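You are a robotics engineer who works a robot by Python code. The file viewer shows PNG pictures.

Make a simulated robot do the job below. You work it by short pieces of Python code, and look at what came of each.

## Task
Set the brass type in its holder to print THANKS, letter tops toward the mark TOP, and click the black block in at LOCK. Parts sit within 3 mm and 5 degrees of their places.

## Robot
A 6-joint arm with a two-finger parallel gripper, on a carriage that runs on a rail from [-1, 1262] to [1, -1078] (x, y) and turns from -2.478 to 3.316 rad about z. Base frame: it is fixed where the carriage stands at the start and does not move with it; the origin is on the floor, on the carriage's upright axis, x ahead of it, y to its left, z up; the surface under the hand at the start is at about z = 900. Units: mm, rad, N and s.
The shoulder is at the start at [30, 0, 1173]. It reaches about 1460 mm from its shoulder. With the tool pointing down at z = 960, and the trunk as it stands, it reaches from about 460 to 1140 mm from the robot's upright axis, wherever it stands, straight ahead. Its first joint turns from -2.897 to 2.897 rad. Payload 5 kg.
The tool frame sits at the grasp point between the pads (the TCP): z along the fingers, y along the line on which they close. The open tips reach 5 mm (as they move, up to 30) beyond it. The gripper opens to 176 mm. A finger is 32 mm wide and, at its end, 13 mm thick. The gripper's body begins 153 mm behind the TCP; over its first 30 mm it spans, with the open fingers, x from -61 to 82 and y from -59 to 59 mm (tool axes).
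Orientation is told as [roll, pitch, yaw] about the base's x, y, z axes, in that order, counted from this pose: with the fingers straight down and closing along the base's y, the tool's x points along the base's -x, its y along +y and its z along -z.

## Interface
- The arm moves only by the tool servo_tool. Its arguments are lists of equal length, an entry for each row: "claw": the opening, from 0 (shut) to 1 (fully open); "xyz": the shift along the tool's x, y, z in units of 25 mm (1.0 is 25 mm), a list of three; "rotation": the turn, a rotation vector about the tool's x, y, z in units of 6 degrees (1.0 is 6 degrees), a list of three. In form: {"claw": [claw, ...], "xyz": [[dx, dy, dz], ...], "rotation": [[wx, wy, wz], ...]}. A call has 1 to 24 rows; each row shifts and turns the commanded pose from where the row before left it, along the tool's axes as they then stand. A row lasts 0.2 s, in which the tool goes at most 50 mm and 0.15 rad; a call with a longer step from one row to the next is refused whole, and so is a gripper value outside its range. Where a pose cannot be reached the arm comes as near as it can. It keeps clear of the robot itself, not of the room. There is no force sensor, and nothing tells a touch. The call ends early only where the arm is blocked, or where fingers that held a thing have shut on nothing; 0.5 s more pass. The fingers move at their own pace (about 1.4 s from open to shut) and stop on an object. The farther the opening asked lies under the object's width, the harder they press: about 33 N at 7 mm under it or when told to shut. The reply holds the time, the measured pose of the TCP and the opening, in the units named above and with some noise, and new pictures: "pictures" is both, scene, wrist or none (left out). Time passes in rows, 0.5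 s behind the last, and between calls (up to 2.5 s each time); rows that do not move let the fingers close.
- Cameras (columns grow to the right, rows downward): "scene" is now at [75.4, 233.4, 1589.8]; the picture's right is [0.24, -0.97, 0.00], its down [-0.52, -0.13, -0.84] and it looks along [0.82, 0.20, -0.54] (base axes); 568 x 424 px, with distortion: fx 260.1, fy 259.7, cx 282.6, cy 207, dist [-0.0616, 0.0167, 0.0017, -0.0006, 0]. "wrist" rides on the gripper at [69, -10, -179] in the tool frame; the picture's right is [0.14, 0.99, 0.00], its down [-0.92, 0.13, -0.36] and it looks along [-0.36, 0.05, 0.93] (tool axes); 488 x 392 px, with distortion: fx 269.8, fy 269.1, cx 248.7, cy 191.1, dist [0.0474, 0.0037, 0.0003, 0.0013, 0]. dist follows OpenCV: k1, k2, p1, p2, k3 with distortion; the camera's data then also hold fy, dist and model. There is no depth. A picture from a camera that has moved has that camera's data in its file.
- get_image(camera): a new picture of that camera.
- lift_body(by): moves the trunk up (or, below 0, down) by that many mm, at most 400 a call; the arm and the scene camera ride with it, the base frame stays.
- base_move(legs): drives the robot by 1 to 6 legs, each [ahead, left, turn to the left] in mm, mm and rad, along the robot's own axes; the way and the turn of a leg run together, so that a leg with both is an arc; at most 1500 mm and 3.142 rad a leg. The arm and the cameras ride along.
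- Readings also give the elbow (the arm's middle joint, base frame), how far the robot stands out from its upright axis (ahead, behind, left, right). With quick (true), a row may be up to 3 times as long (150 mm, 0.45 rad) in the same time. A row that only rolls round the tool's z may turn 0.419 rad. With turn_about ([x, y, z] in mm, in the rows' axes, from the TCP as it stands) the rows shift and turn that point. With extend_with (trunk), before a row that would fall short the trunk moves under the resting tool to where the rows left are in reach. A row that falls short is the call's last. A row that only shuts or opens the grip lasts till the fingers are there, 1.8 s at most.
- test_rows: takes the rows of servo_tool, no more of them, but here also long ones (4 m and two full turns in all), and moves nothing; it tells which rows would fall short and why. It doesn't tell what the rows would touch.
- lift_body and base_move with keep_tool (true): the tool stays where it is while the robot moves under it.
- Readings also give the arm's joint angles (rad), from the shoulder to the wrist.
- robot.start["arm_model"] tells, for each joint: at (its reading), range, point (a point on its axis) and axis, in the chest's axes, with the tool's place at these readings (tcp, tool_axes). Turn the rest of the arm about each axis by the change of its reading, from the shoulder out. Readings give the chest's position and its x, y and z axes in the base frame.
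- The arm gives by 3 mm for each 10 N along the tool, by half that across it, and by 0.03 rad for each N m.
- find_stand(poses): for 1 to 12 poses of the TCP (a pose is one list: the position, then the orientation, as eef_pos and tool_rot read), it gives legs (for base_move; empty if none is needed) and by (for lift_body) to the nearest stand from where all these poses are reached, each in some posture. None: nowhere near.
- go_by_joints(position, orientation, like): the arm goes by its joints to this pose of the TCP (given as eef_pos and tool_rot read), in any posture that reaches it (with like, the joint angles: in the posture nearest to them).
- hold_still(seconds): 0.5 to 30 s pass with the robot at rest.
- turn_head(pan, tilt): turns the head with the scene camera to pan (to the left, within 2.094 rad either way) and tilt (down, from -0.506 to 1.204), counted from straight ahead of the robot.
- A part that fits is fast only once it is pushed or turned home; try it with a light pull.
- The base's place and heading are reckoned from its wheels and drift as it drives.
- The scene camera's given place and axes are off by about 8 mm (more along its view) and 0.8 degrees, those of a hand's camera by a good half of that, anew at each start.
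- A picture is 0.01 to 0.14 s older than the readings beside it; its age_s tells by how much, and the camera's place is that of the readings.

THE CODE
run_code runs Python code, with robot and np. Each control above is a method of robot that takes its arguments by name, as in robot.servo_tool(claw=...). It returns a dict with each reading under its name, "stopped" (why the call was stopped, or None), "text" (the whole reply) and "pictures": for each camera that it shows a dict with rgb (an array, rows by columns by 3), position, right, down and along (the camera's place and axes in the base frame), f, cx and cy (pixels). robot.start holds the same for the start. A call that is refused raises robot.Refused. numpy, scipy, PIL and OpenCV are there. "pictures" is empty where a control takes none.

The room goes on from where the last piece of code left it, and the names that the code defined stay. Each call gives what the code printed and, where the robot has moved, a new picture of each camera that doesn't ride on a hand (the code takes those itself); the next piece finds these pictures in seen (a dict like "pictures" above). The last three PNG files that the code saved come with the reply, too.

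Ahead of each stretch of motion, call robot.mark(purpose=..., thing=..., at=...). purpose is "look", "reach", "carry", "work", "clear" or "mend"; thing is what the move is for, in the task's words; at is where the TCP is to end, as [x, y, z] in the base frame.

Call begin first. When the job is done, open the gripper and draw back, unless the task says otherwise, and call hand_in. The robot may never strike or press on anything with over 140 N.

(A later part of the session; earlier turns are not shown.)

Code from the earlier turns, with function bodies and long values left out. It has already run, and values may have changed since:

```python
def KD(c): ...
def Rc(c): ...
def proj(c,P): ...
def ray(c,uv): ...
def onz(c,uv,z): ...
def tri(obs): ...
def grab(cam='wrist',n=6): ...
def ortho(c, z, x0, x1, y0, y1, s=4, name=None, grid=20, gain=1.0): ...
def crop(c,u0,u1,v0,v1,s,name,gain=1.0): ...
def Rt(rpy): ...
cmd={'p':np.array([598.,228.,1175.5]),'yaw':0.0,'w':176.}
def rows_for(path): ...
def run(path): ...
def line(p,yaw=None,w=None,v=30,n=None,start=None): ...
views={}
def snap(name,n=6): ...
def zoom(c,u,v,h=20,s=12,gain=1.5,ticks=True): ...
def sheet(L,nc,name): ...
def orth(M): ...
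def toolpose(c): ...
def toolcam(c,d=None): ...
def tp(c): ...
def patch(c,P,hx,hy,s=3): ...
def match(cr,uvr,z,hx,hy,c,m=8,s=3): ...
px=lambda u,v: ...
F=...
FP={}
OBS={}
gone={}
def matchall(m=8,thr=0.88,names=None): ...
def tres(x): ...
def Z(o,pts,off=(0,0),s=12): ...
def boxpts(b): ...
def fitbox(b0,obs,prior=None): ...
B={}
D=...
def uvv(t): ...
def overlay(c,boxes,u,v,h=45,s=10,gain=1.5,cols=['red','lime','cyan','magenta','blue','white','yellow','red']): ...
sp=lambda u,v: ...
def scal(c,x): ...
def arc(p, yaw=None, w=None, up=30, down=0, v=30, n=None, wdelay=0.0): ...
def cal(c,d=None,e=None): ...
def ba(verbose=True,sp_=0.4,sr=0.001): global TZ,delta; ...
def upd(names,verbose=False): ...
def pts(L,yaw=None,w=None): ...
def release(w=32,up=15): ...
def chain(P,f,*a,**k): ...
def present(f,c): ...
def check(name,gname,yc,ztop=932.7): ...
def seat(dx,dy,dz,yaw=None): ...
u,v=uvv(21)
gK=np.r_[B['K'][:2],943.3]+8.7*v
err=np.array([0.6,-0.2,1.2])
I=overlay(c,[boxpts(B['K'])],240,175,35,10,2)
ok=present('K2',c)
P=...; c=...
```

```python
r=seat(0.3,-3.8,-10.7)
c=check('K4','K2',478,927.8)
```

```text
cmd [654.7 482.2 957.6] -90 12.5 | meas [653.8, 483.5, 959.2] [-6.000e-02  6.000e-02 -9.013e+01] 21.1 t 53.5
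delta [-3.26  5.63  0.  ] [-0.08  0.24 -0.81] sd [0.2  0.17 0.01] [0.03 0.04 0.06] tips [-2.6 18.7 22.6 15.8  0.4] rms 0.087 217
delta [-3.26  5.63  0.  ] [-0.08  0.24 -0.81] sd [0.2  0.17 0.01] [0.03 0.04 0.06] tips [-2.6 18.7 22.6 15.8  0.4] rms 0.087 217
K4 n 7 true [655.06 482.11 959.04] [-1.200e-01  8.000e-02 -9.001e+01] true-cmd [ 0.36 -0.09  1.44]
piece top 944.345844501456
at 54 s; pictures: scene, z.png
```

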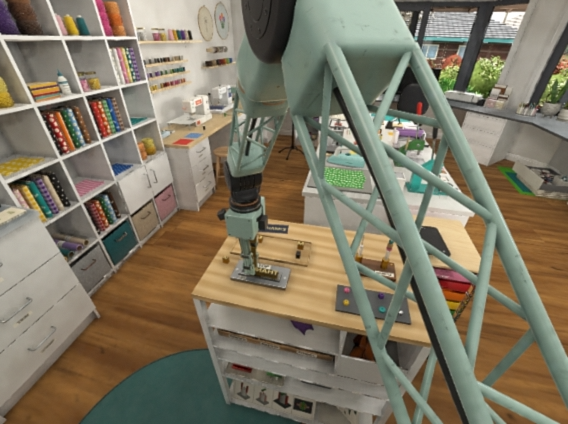

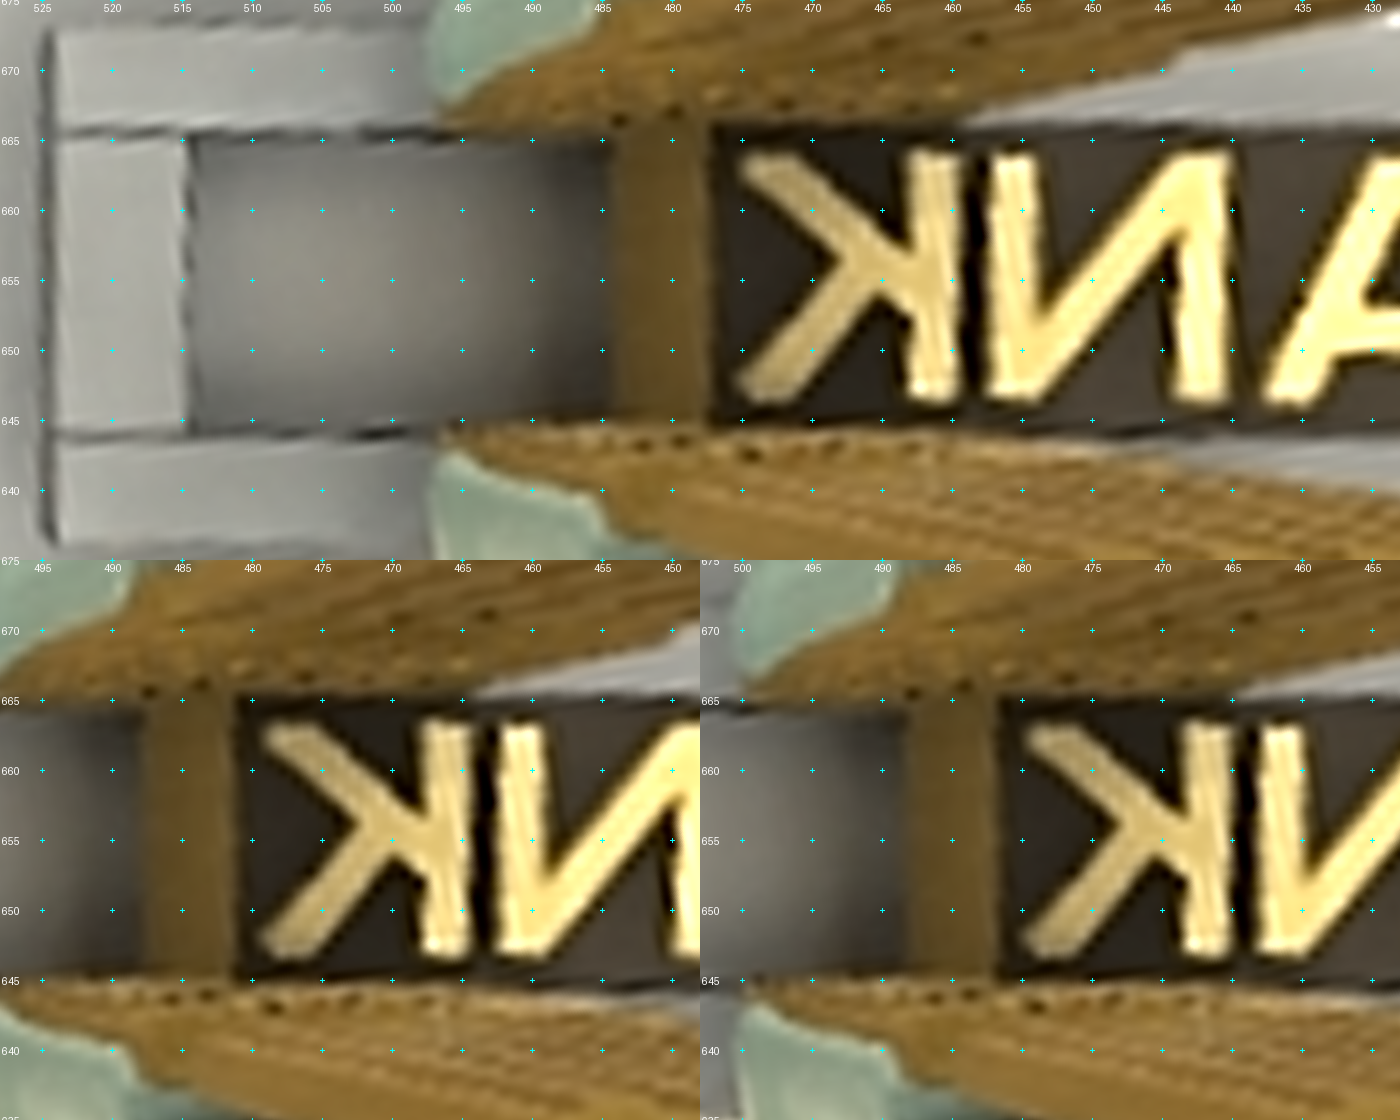

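```python
B['S'],e=fitbox(*D['S']); print(B['S'].round(1),FP['S'])
u,v=uvv(B['S'][2]); gS=np.r_[B['S'][:2],B['S'][6]+15.3]+9.9*v; err=np.array([0.7,-0.4,1.3])
robot.mark(purpose='clear',thing='brass type K',at=[655,482,959])
run([(cmd['p'].copy(),cmd['yaw'],34)])
robot.mark(purpose='reach',thing='brass type S',at=gS.round().tolist())
P=arc(gS-err+[0,0,24],B['S'][2]-90,34,up=56,down=22,v=35); print(np.round([np.r_[p,y,w] for p,y,w in P],1))
r=run(P); c=snap('S0'); upd(['S0']); c=cal(c); crop(c,0,488,0,392,3,'w.png',1.3)
I=overlay(c,[boxpts(B['S'])],240,175,35,10,1.5); print(I.info)
o=ortho(c,FP['S'][2],FP['S'][0]-14,FP['S'][0]+14,FP['S'][1]-14,FP['S'][1]+14,20,grid=0,gain=1.2)
sheet([I,ortho(c,944,630,680,380,520,5,grid=10,gain=1.5),o.rotate(-83.6),o.rotate(96.4)],2,'z.png')
```

```text
[696.3 597.9  83.6  20.3  13.6 905.4 926.7] [696.55188222 596.93664069 929.11216665]
cmd [654.7 482.2 957.6] -90 34 | meas [655.7, 481.6, 958.8] [-1.700e-01  6.000e-02 -9.018e+01] 33.7 t 54.5
[[654.8 482.5 968.9 -89.8  34. ]
 [656.4 488.6 985.5 -85.4  34. ]
 [659.3 499.7 992.3 -77.5  34. ]
 [662.3 510.8 994.4 -69.6  34. ]
 [665.2 522.  994.6 -61.7  34. ]
 [668.2 533.1 993.7 -53.7  34. ]
 [671.1 544.2 992.  -45.8  34. ]
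 [674.1 555.3 989.5 -37.9  34. ]
 [677.  566.4 986.3 -30.   34. ]
 [680.  577.5 982.2 -22.1  34. ]
 [682.9 588.7 976.7 -14.1  34. ]
 [684.9 596.1 971.2  -8.9  34. ]
 [685.8 599.4 964.7  -6.4  34. ]]
cmd [685.8 599.4 964.7] -6.4 34 | meas [687.1, 599.8, 965.5] [-0.17  0.   -6.53] 33.7 t 57.5
delta [-3.27  5.63  0.  ] [-0.08  0.24 -0.8 ] sd [0.2  0.17 0.01] [0.03 0.04 0.06] tips [-2.6 18.8 22.6 15.8  0.4] rms 0.09 225
delta [-3.27  5.63  0.  ] [-0.08  0.24 -0.8 ] sd [0.2  0.17 0.01] [0.03 0.04 0.06] tips [-2.6 18.8 22.6 15.8  0.4] rms 0.09 225
S0 n 8 true [686.5  599.5  966.88] [-0.23 -0.03 -6.58] true-cmd [0.73 0.06 2.2 ]
{'o': (205, 140, 10)}
at 58 s; pictures: scene, w.png, z.png
```

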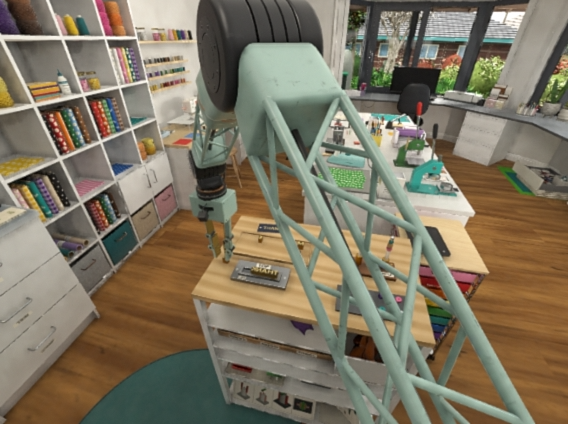

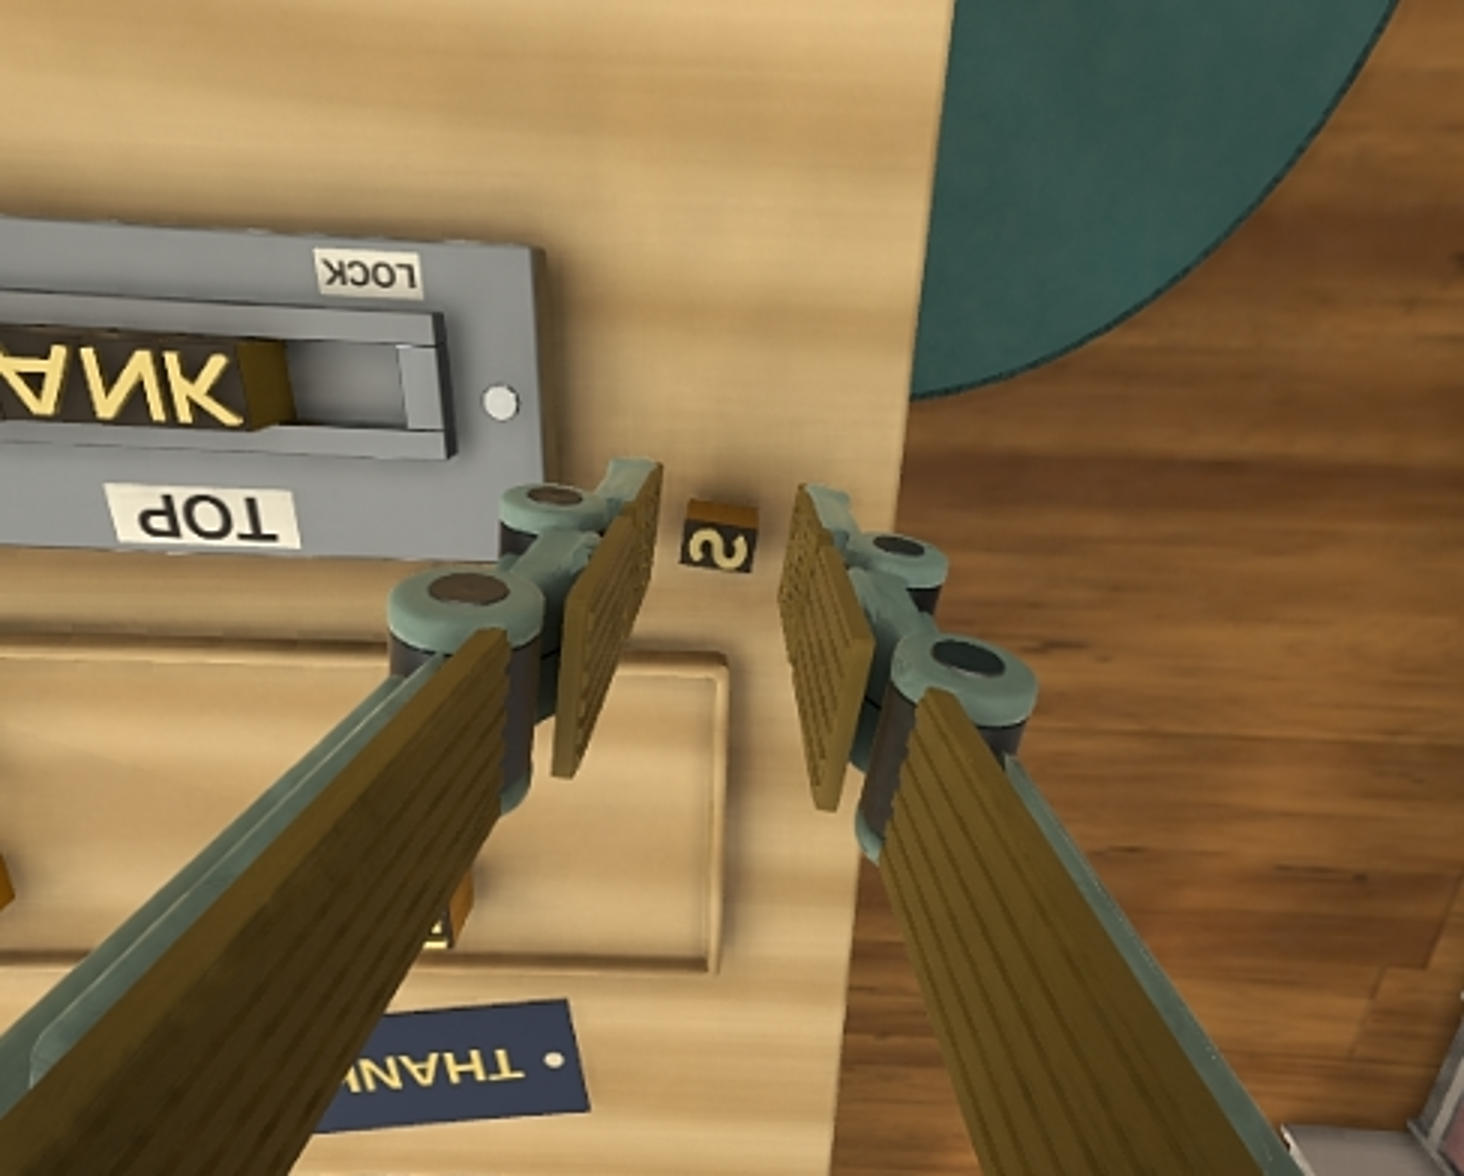

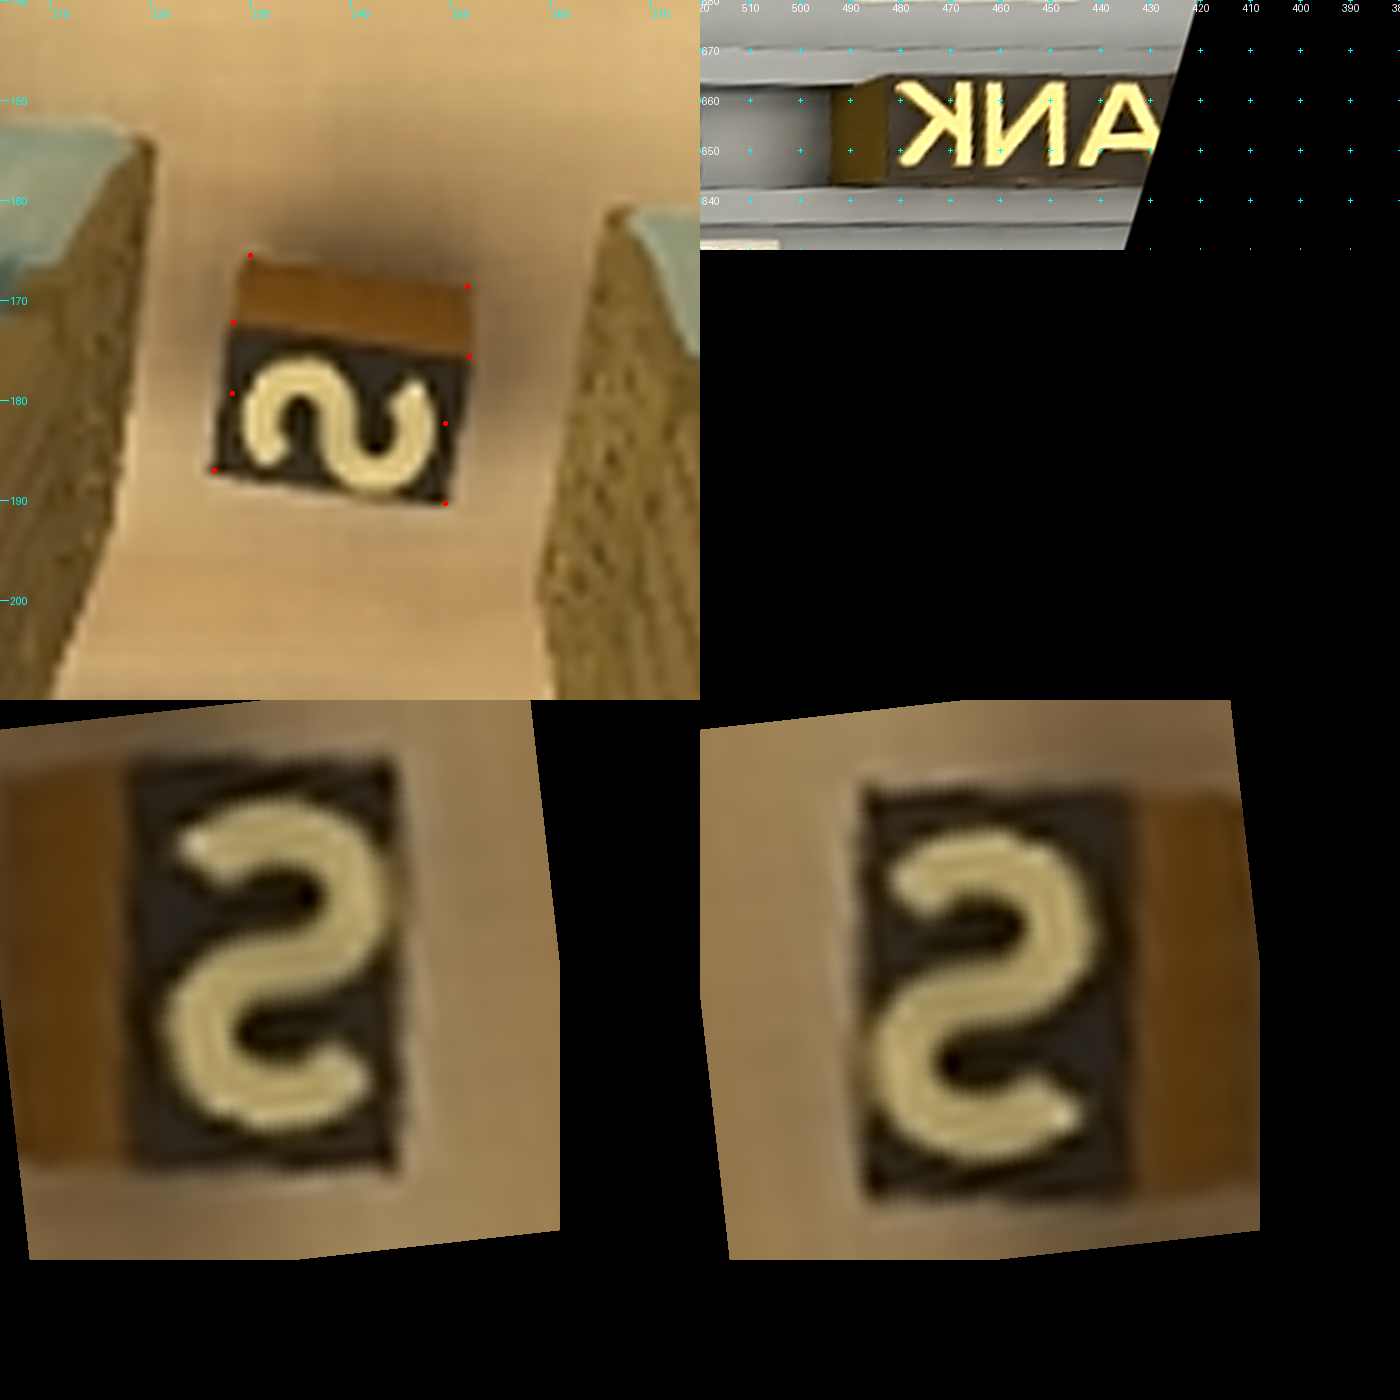

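```python
F['S2']=['S0',proj(c,FP['S']),929,5,6]; FP['S2']=FP['S'].copy()
r=run(line([685.8,599.2,941.0],-6.4,v=13))
c=snap('S1')
ok=present('S2',c); del F['S2']
if ok:
    gone['S']=len(views)
    r=run([(cmd['p'].copy(),cmd['yaw'],12.5)]); c=snap('S2')
    if 19<r['width']<21.8:
        robot.mark(purpose='carry',thing='brass type S',at=[655,499,959])
        P=arc([654.6,502.8,972],-90,up=66,down=28,v=32); P+=[(np.array([654.6,502.4,968.3]),-90,12.5)]; print(np.round([np.r_[p,y,w] for p,y,w in P],1))
        r=run(P); upd(['S1','S2']); c=check('S3','S2',492,926.8)
```

```text
cmd [685.8 599.2 941. ] -6.4 34 | meas [686.7, 601.1, 942.4] [-0.06 -0.17 -6.7 ] 33.7 t 58.4
S2 score 0.96 in tool [-9.  -1.2 12.5]
cmd [685.8 599.2 941. ] -6.4 12.5 | meas [686.6, 601.1, 942.8] [-0.11 -0.23 -6.25] 21.4 t 59.2
[[685.8 599.1 951.5  -6.5  12.5]
 [684.6 595.6 971.7  -9.5  12.5]
 [681.6 586.3 984.4 -17.6  12.5]
 [678.6 576.9 989.8 -25.7  12.5]
 [675.6 567.6 992.7 -33.8  12.5]
 [672.6 558.3 994.  -41.9  12.5]
 [669.5 549.  994.3 -50.   12.5]
 [666.5 539.6 993.6 -58.1  12.5]
 [663.5 530.3 992.  -66.2  12.5]
 [660.5 521.  989.3 -74.2  12.5]
 [657.5 511.6 984.8 -82.3  12.5]
 [655.5 505.4 979.3 -87.7  12.5]
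 [654.6 502.8 972.  -90.   12.5]
 [654.6 502.4 968.3 -90.   12.5]]
cmd [654.6 502.4 968.3] -90 12.5 | meas [654.7, 501.3, 968.8] [ -0.11   0.   -89.67] 21.4 t 62.5
delta [-3.25  5.62  0.  ] [-0.08  0.24 -0.8 ] sd [0.2  0.17 0.01] [0.03 0.04 0.06] tips [-2.5 18.8 22.7 15.8  0.5] rms 0.093 238
delta [-3.25  5.62  0.  ] [-0.08  0.24 -0.8 ] sd [0.2  0.17 0.01] [0.03 0.04 0.06] tips [-2.5 18.8 22.7 15.8  0.5] rms 0.093 238
S1 n 7 true [686.88 599.55 943.51] [-0.1  -0.22 -6.64] true-cmd [1.08 0.35 2.51]
S2 n 6 true [686.69 599.99 942.82] [-0.11 -0.25 -6.16] true-cmd [0.89 0.79 1.82]
delta [-3.26  5.62  0.  ] [-0.07  0.24 -0.8 ] sd [0.2  0.17 0.01] [0.03 0.04 0.06] tips [-2.5 18.8 22.7 15.8  0.4] rms 0.093 240
delta [-3.25  5.62  0.  ] [-0.08  0.24 -0.8 ] sd [0.2  0.17 0.01] [0.03 0.04 0.06] tips [-2.6 18.8 22.6 15.8  0.4] rms 0.093 239
S3 n 1 true [655.17 501.22 969.42] [ -0.09   0.   -89.65] true-cmd [ 0.57 -1.18  1.12]
piece top 953.3707769619609
at 62 s; pictures: scene, z.png
```

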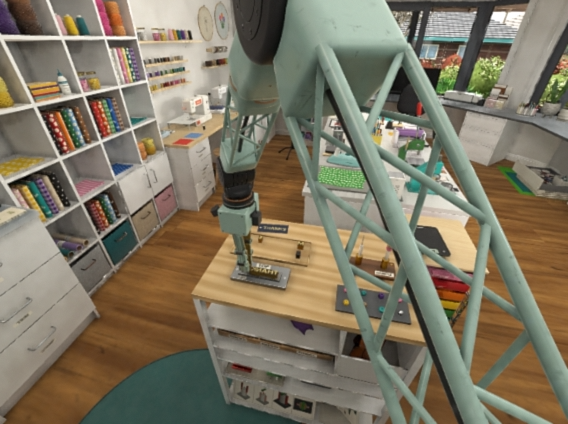

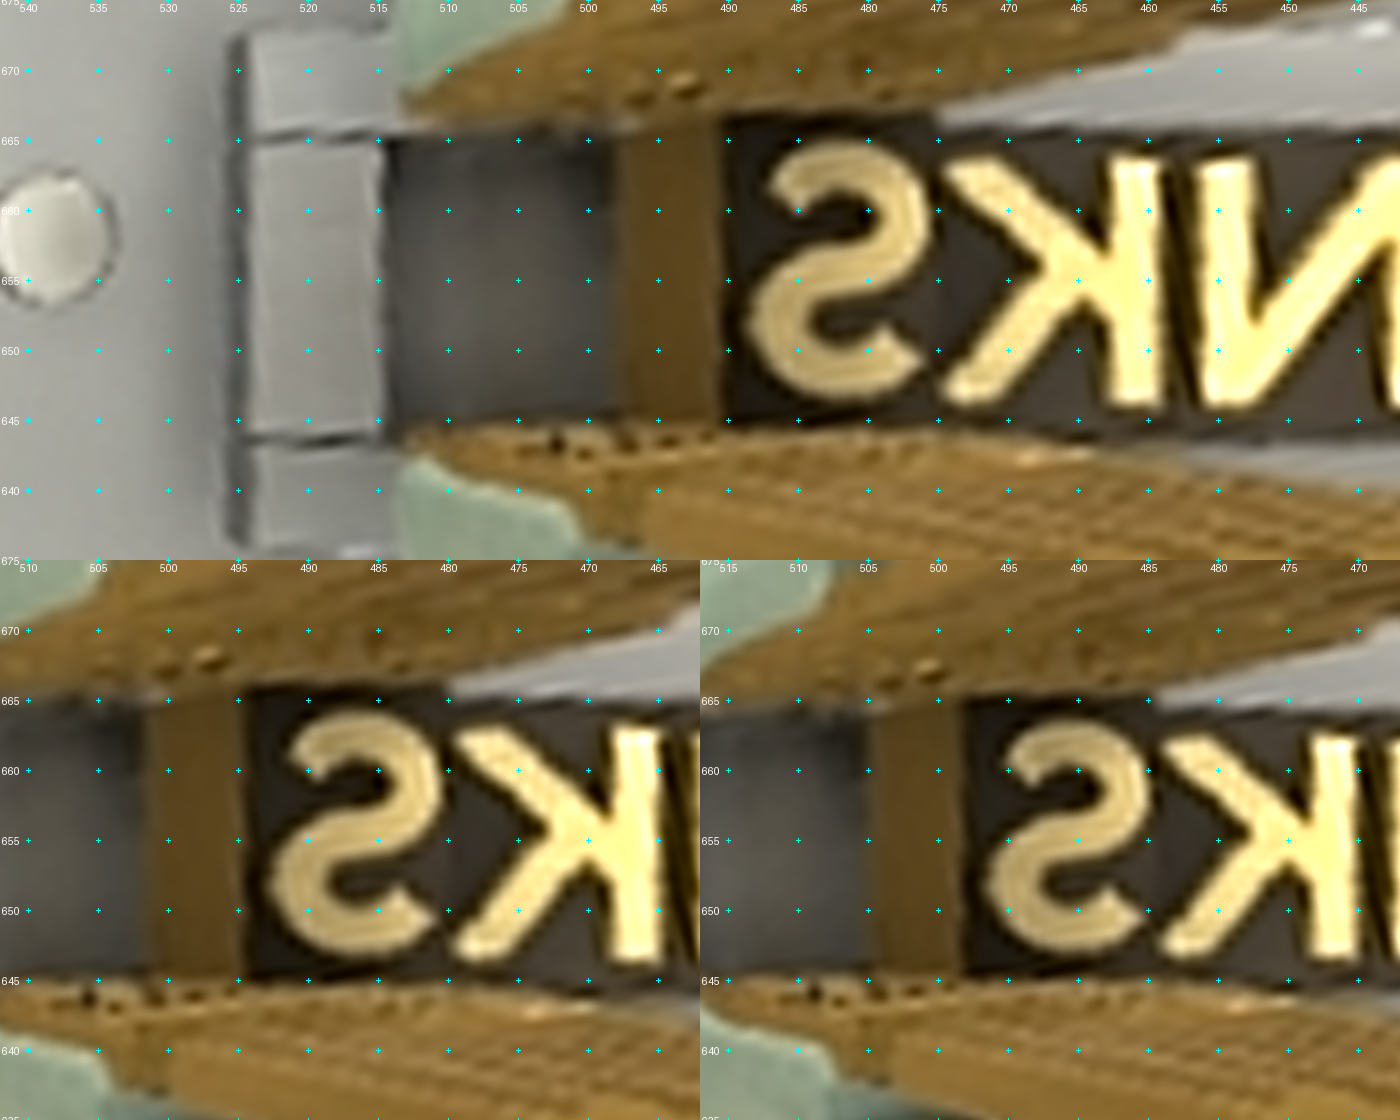

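```python
p=cmd['p'].copy()
r=run(pts([p+d for d in [(-0.9,-0.1,-0.4),(-1.0,-0.2,-1.5),(-1.0,-0.5,-4),(-1.0,-1.4,-7),(-0.8,-3.0,-8.8),(-0.6,-4.2,-9.7)]],-90.2))
c=check('S4','S2',492,926.8)
B['blk'],e=fitbox(*D['blk']); print(B['blk'].round(1))
L=[]
for k in ['T0','T4','T5','H0','H1','K0']:
    cc=cal(views[k]); q=proj(cc,np.r_[B['blk'][:2],923]); L.append(overlay(cc,[boxpts(B['blk'])],q[0],q[1],30,8,2.2))
sheet(L,3,'b.png')
```

```text
cmd [654.  498.2 958.6] -90.2 12.5 | meas [654.4, 498.5, 959.3] [ 6.000e-02  6.000e-02 -9.024e+01] 21.4 t 63.9
delta [-3.27  5.62  0.  ] [-0.07  0.24 -0.8 ] sd [0.2  0.17 0.01] [0.03 0.04 0.06] tips [-2.6 18.7 22.6 15.8  0.4] rms 0.093 240
delta [-3.27  5.62  0.  ] [-0.07  0.24 -0.8 ] sd [0.2  0.17 0.01] [0.03 0.04 0.06] tips [-2.6 18.7 22.6 15.8  0.4] rms 0.093 240
S4 n 1 true [655.02 498.9  960.05] [-1.000e-01  8.000e-02 -9.025e+01] true-cmd [1.02 0.7  1.45]
piece top 943.9854816060432
[7.790e+02 3.444e+02 4.000e-01 2.060e+01 1.570e+01 9.130e+02 9.330e+02]
at 64 s; pictures: scene, z.png, b.png
```

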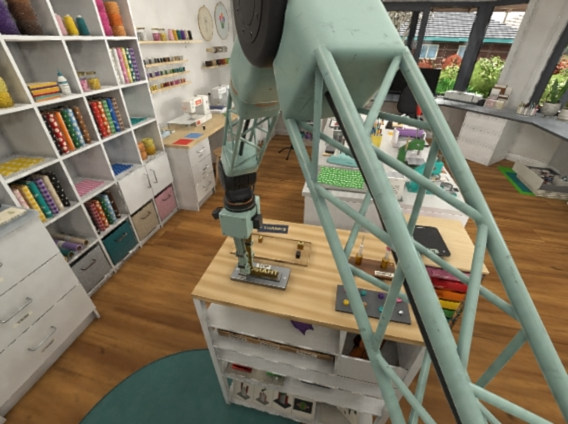

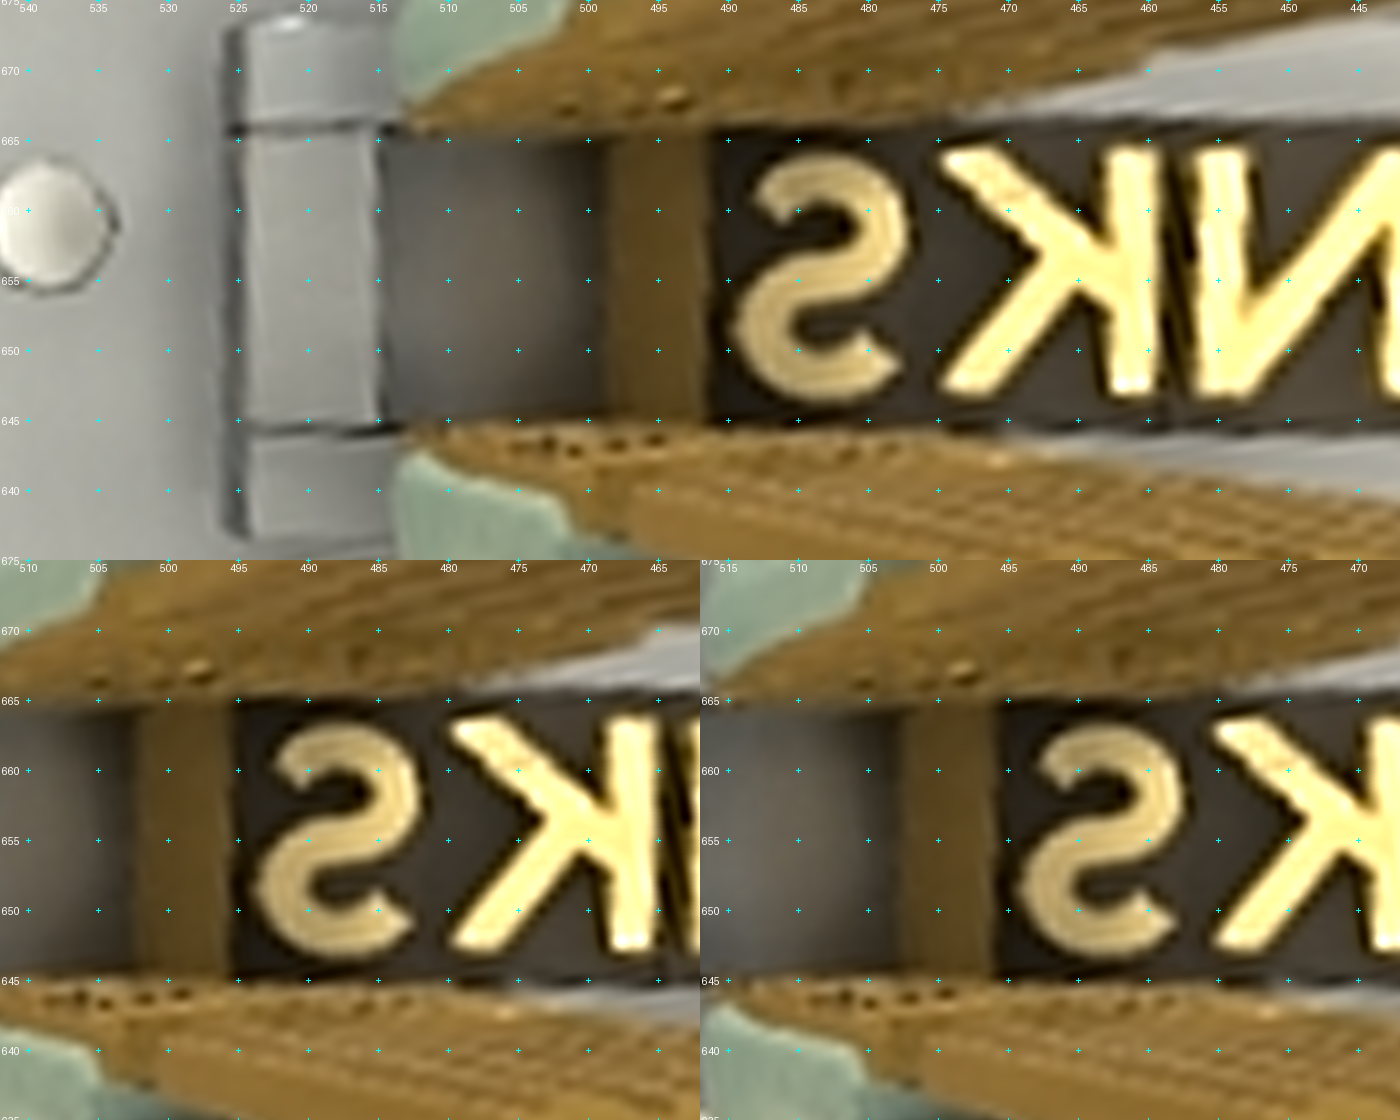

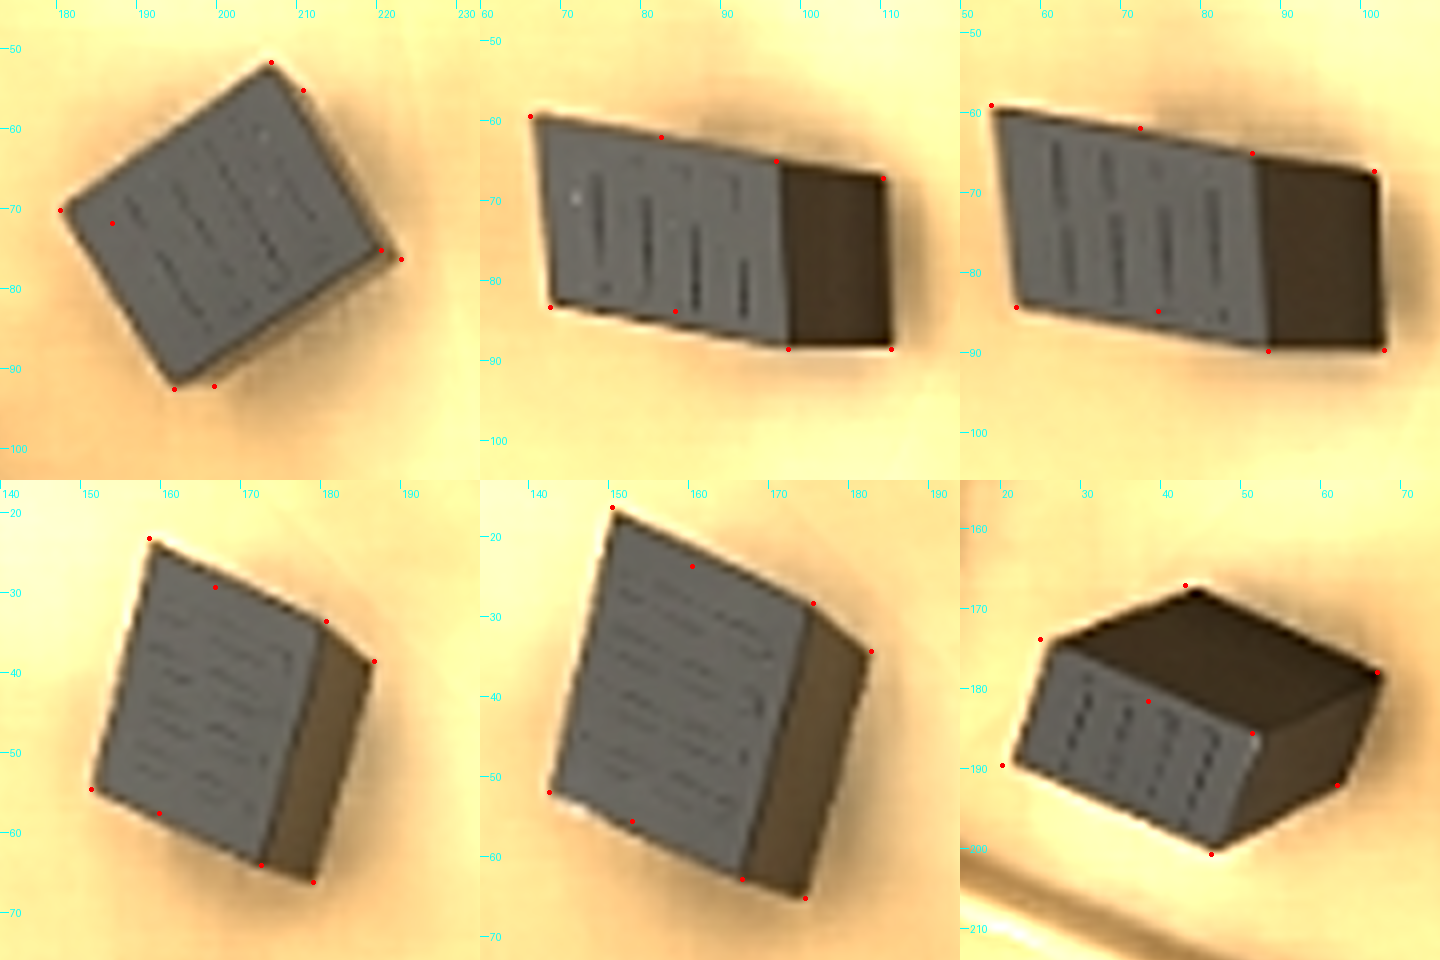

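```python
# further landmarks on the holder for the last step
ck=cal(views['K4'])
for nm,P_,hx,hy in [('scrL2',FP['scrL'],6,6),('plA',[616.5,547,922],7,7),('plB',[701,547.5,922],7,7)]:
    F[nm]=['K4',proj(ck,np.array(P_,float)),P_[2],hx,hy]
matchall(4,0.9,['A3','A4','A5','N3','N4','K3','K4','S0','S1','S3','S4']); ba(False,0.8,0.0015)
print({k:[o[0] for o in OBS if o[1]==k] for k in ['K4','S3','S4']},[FP[k].round(1) for k in ['scrL2','plA','plB']])
gB=np.array([779.0,353.6,948.8]); err=np.array([0.6,-0.2,1.2])
robot.mark(purpose='clear',thing='brass type S',at=[655,499,960])
run([(cmd['p'].copy(),cmd['yaw'],34)])
robot.mark(purpose='reach',thing='black block',at=gB.round().tolist())
p=cmd['p'].copy()
P=chain([(p+[0,0,7],cmd['yaw'],34)],arc,gB-err+[0,0,22],-89.6,34,up=52,down=24,v=35); print(np.round([np.r_[p,y,w] for p,y,w in P],1))
r=run(P); c=snap('B0'); upd(['B0']); c=cal(c); crop(c,0,488,0,392,3,'w.png',1.3)
I=overlay(c,[boxpts(B['blk'])],240,175,35,10,1.5); print(I.info)
sheet([I,ortho(c,933,759,799,324,364,14,grid=5,gain=1.5)],2,'z.png'); crop(views['S4'],0,488,0,392,2,'s4.png',1.3)
```

```text
delta [-3.36  5.66  0.  ] [-0.07  0.26 -0.79] sd [0.2  0.17 0.01] [0.03 0.04 0.06] tips [-2.6 18.7 22.5 15.8  0.4] rms 0.096 264
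{'K4': ['scrR', 'scrL', 'LOCK', 'S', 'M', 'trayd', 'scrL2', 'plA', 'plB'], 'S3': ['scrL2', 'plA', 'plB'], 'S4': ['scrL2', 'plA', 'plB']} [array([658.4, 537.1, 923.2]), array([616.4, 546.9, 920.8]), array([701.2, 547.4, 921.3])]
cmd [654.  498.2 958.6] -90.2 34 | meas [655.3, 498.7, 958.7] [ 6.000e-02  1.100e-01 -9.024e+01] 34.1 t 64.7
[[654.  498.2 965.6 -90.2  34. ]
 [654.3 497.8 976.  -90.2  34. ]
 [661.7 489.3 992.4 -90.2  34. ]
 [681.3 466.5 999.6 -90.1  34. ]
 [701.6 442.9 999.8 -90.   34. ]
 [721.8 419.4 997.1 -89.9  34. ]
 [741.9 396.2 992.3 -89.8  34. ]
 [761.6 373.2 985.  -89.7  34. ]
 [774.2 358.7 977.2 -89.6  34. ]
 [778.4 353.8 969.6 -89.6  34. ]]
cmd [778.4 353.8 969.6] -89.6 34 | meas [778.3, 353.3, 969.2] [-6.000e-02  1.700e-01 -8.961e+01] 34.1 t 67.2
delta [-3.35  5.69  0.  ] [-0.07  0.26 -0.78] sd [0.19 0.17 0.01] [0.03 0.04 0.06] tips [-2.6 18.7 22.6 15.8  0.4] rms 0.096 266
delta [-3.35  5.69  0.  ] [-0.07  0.26 -0.78] sd [0.19 0.17 0.01] [0.03 0.04 0.06] tips [-2.6 18.7 22.6 15.8  0.4] rms 0.096 266
B0 n 2 true [778.89 351.93 970.29] [ 3.000e-02  2.500e-01 -8.964e+01] true-cmd [ 0.49 -1.87  0.69]
{'o': (205, 140, 10)}
at 67 s; pictures: scene, w.png, z.png, s4.png
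```

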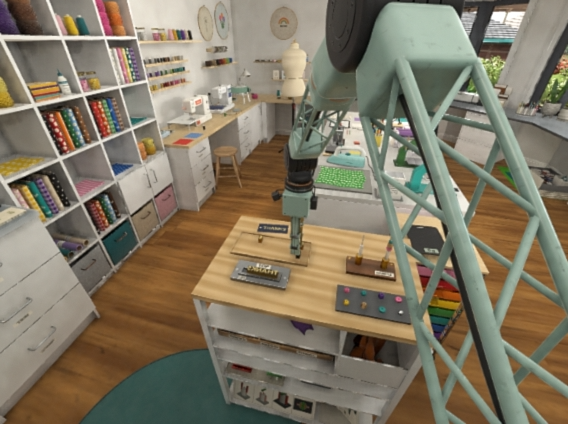

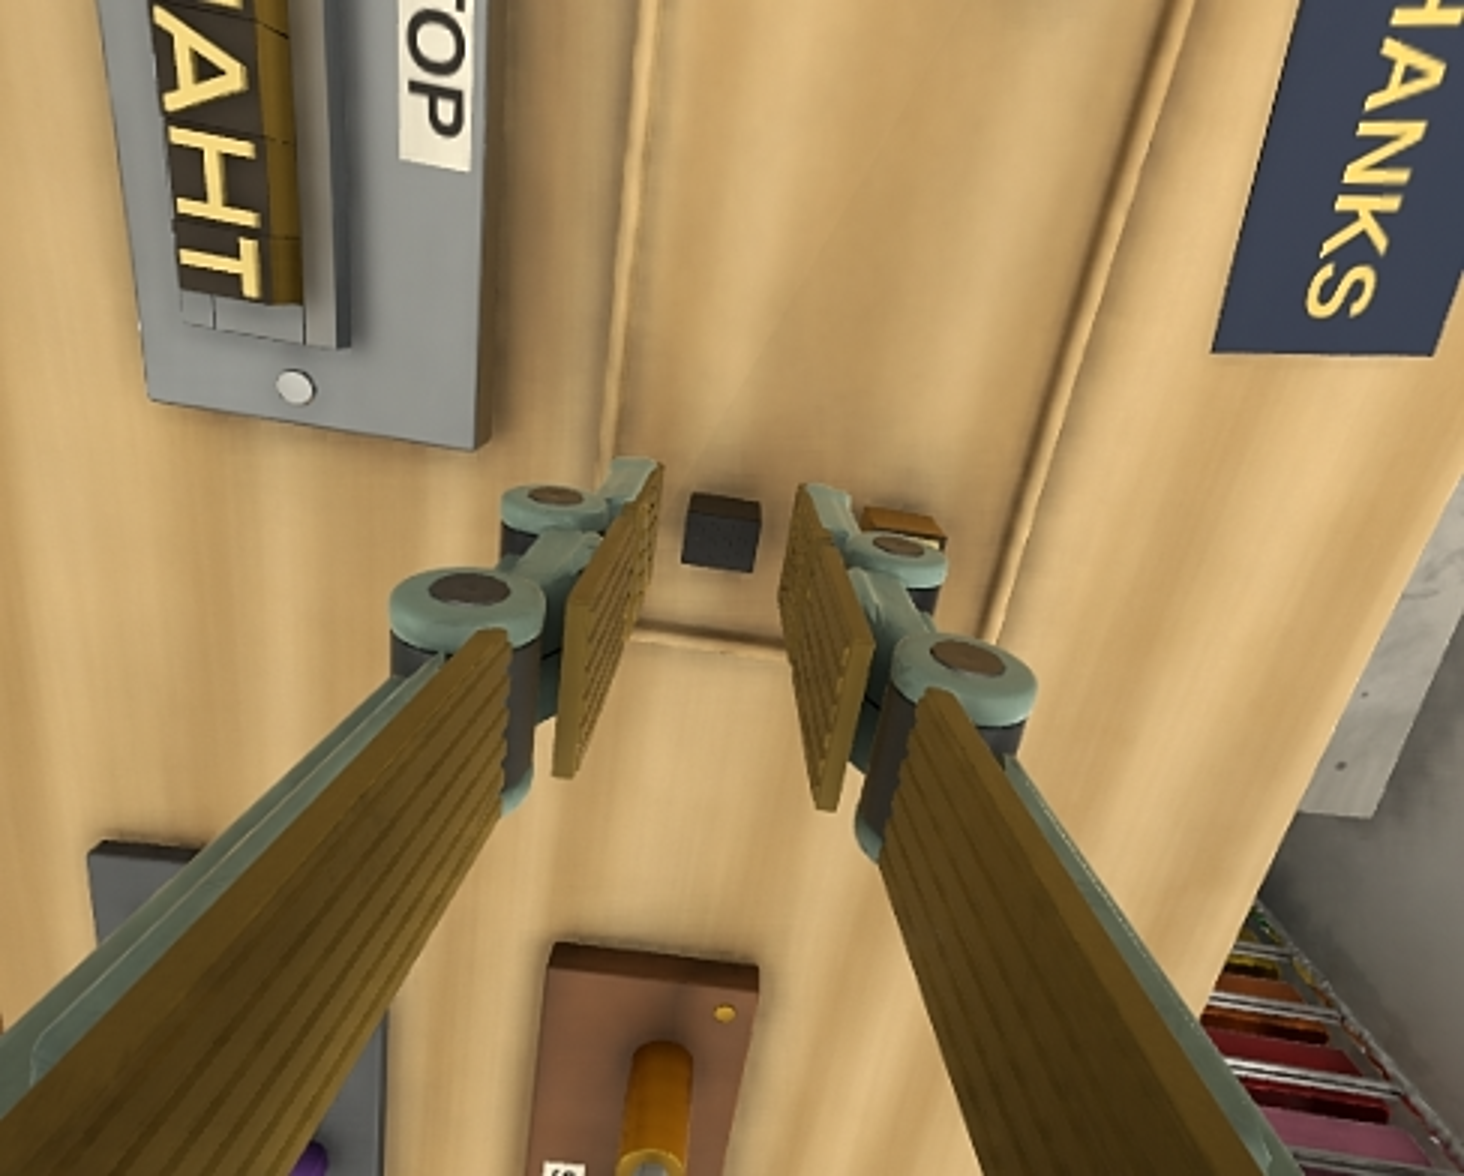

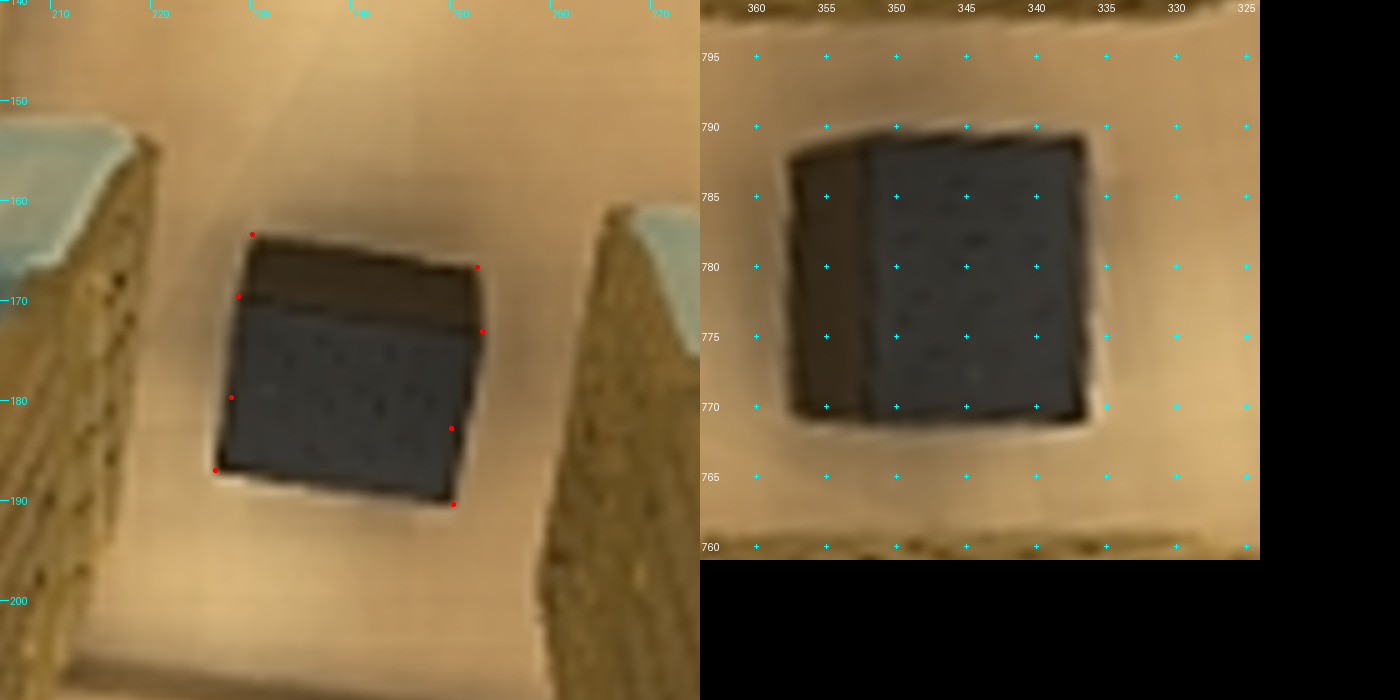

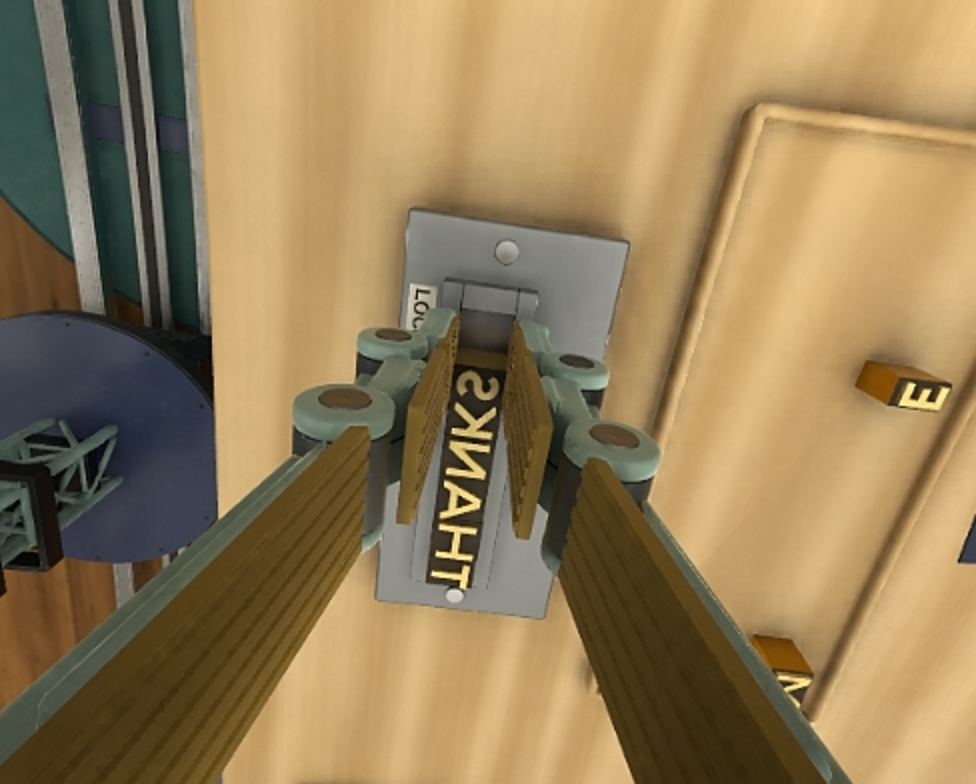

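```python
FP['B2']=np.array([779,344.2,933.]); F['B2']=['B0',proj(c,FP['B2']),933,12,10]
r=run(line([778.5,354.4,947.8],-89.7,v=13))
c=snap('B1')
ok=present('B2',c); del F['B2']
if ok:
    r=run([(cmd['p'].copy(),cmd['yaw'],12.5)]); c=snap('B2')
    if 19<r['width']<21.8:
        robot.mark(purpose='carry',thing='black block',at=[655,514,961])
        P=arc([654.5,517.6,979],-90,up=68,down=42,v=33); P+=[(np.array([654.5,517.2,973]),-90,12.5),(np.array([654.5,517.0,969.8]),-90,12.5)]; print(np.round([np.r_[p,y,w] for p,y,w in P],1))
        r=run(P); upd(['B1','B2']); c=check('B3','B2',505,933)
```

```text
cmd [778.5 354.4 947.8] -89.7 34 | meas [777.5, 355.4, 947.9] [  0.23   0.11 -89.73] 34.1 t 68.2
B2 score 0.97 in tool [-8.9  0.  14.3]
cmd [778.5 354.4 947.8] -89.7 12.5 | meas [777.6, 355.4, 948.0] [  0.23   0.11 -89.73] 21.2 t 68.9
[[ 778.4  354.6  958.1  -89.7   12.5]
 [ 774.9  359.2  977.6  -89.7   12.5]
 [ 759.9  378.9  995.3  -89.7   12.5]
 [ 741.9  402.6 1003.2  -89.8   12.5]
 [ 723.3  427.  1006.6  -89.8   12.5]
 [ 704.6  451.6 1007.   -89.9   12.5]
 [ 686.   476.1 1004.6  -89.9   12.5]
 [ 667.8  500.1  998.   -90.    12.5]
 [ 657.   514.3  988.1  -90.    12.5]
 [ 654.5  517.6  979.   -90.    12.5]
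 [ 654.5  517.2  973.   -90.    12.5]
 [ 654.5  517.   969.8  -90.    12.5]]
cmd [654.5 517.  969.8] -90 12.5 | meas [654.1, 516.2, 970.5] [-1.100e-01  6.000e-02 -9.018e+01] 21.2 t 71.8
delta [-3.33  5.67  0.  ] [-0.07  0.25 -0.78] sd [0.19 0.17 0.01] [0.03 0.04 0.06] tips [-2.6 18.7 22.6 15.8  0.4] rms 0.096 269
delta [-3.36  5.67  0.  ] [-0.07  0.26 -0.78] sd [0.19 0.17 0.01] [0.03 0.04 0.06] tips [-2.6 18.6 22.5 15.8  0.4] rms 0.096 268
B1 n 1 true [779.   353.39 948.46] [ 7.000e-02  1.200e-01 -8.967e+01] true-cmd [ 0.5  -1.01  0.66]
B2 n 1 true [778.75 353.28 948.59] [  0.09   0.11 -89.68] true-cmd [ 0.25 -1.12  0.79]
delta [-3.32  5.67  0.  ] [-0.07  0.25 -0.79] sd [0.19 0.16 0.01] [0.03 0.04 0.06] tips [-2.6 18.7 22.6 15.8  0.4] rms 0.096 271
delta [-3.32  5.66  0.  ] [-0.07  0.25 -0.79] sd [0.19 0.16 0.01] [0.03 0.04 0.06] tips [-2.6 18.7 22.6 15.8  0.4] rms 0.096 271
B3 n 3 true [654.87 515.66 970.77] [ 3.000e-02 -2.000e-02 -9.008e+01] true-cmd [ 0.37 -1.34  0.97]
piece top 955.1841725952681
at 72 s; pictures: scene, z.png
```

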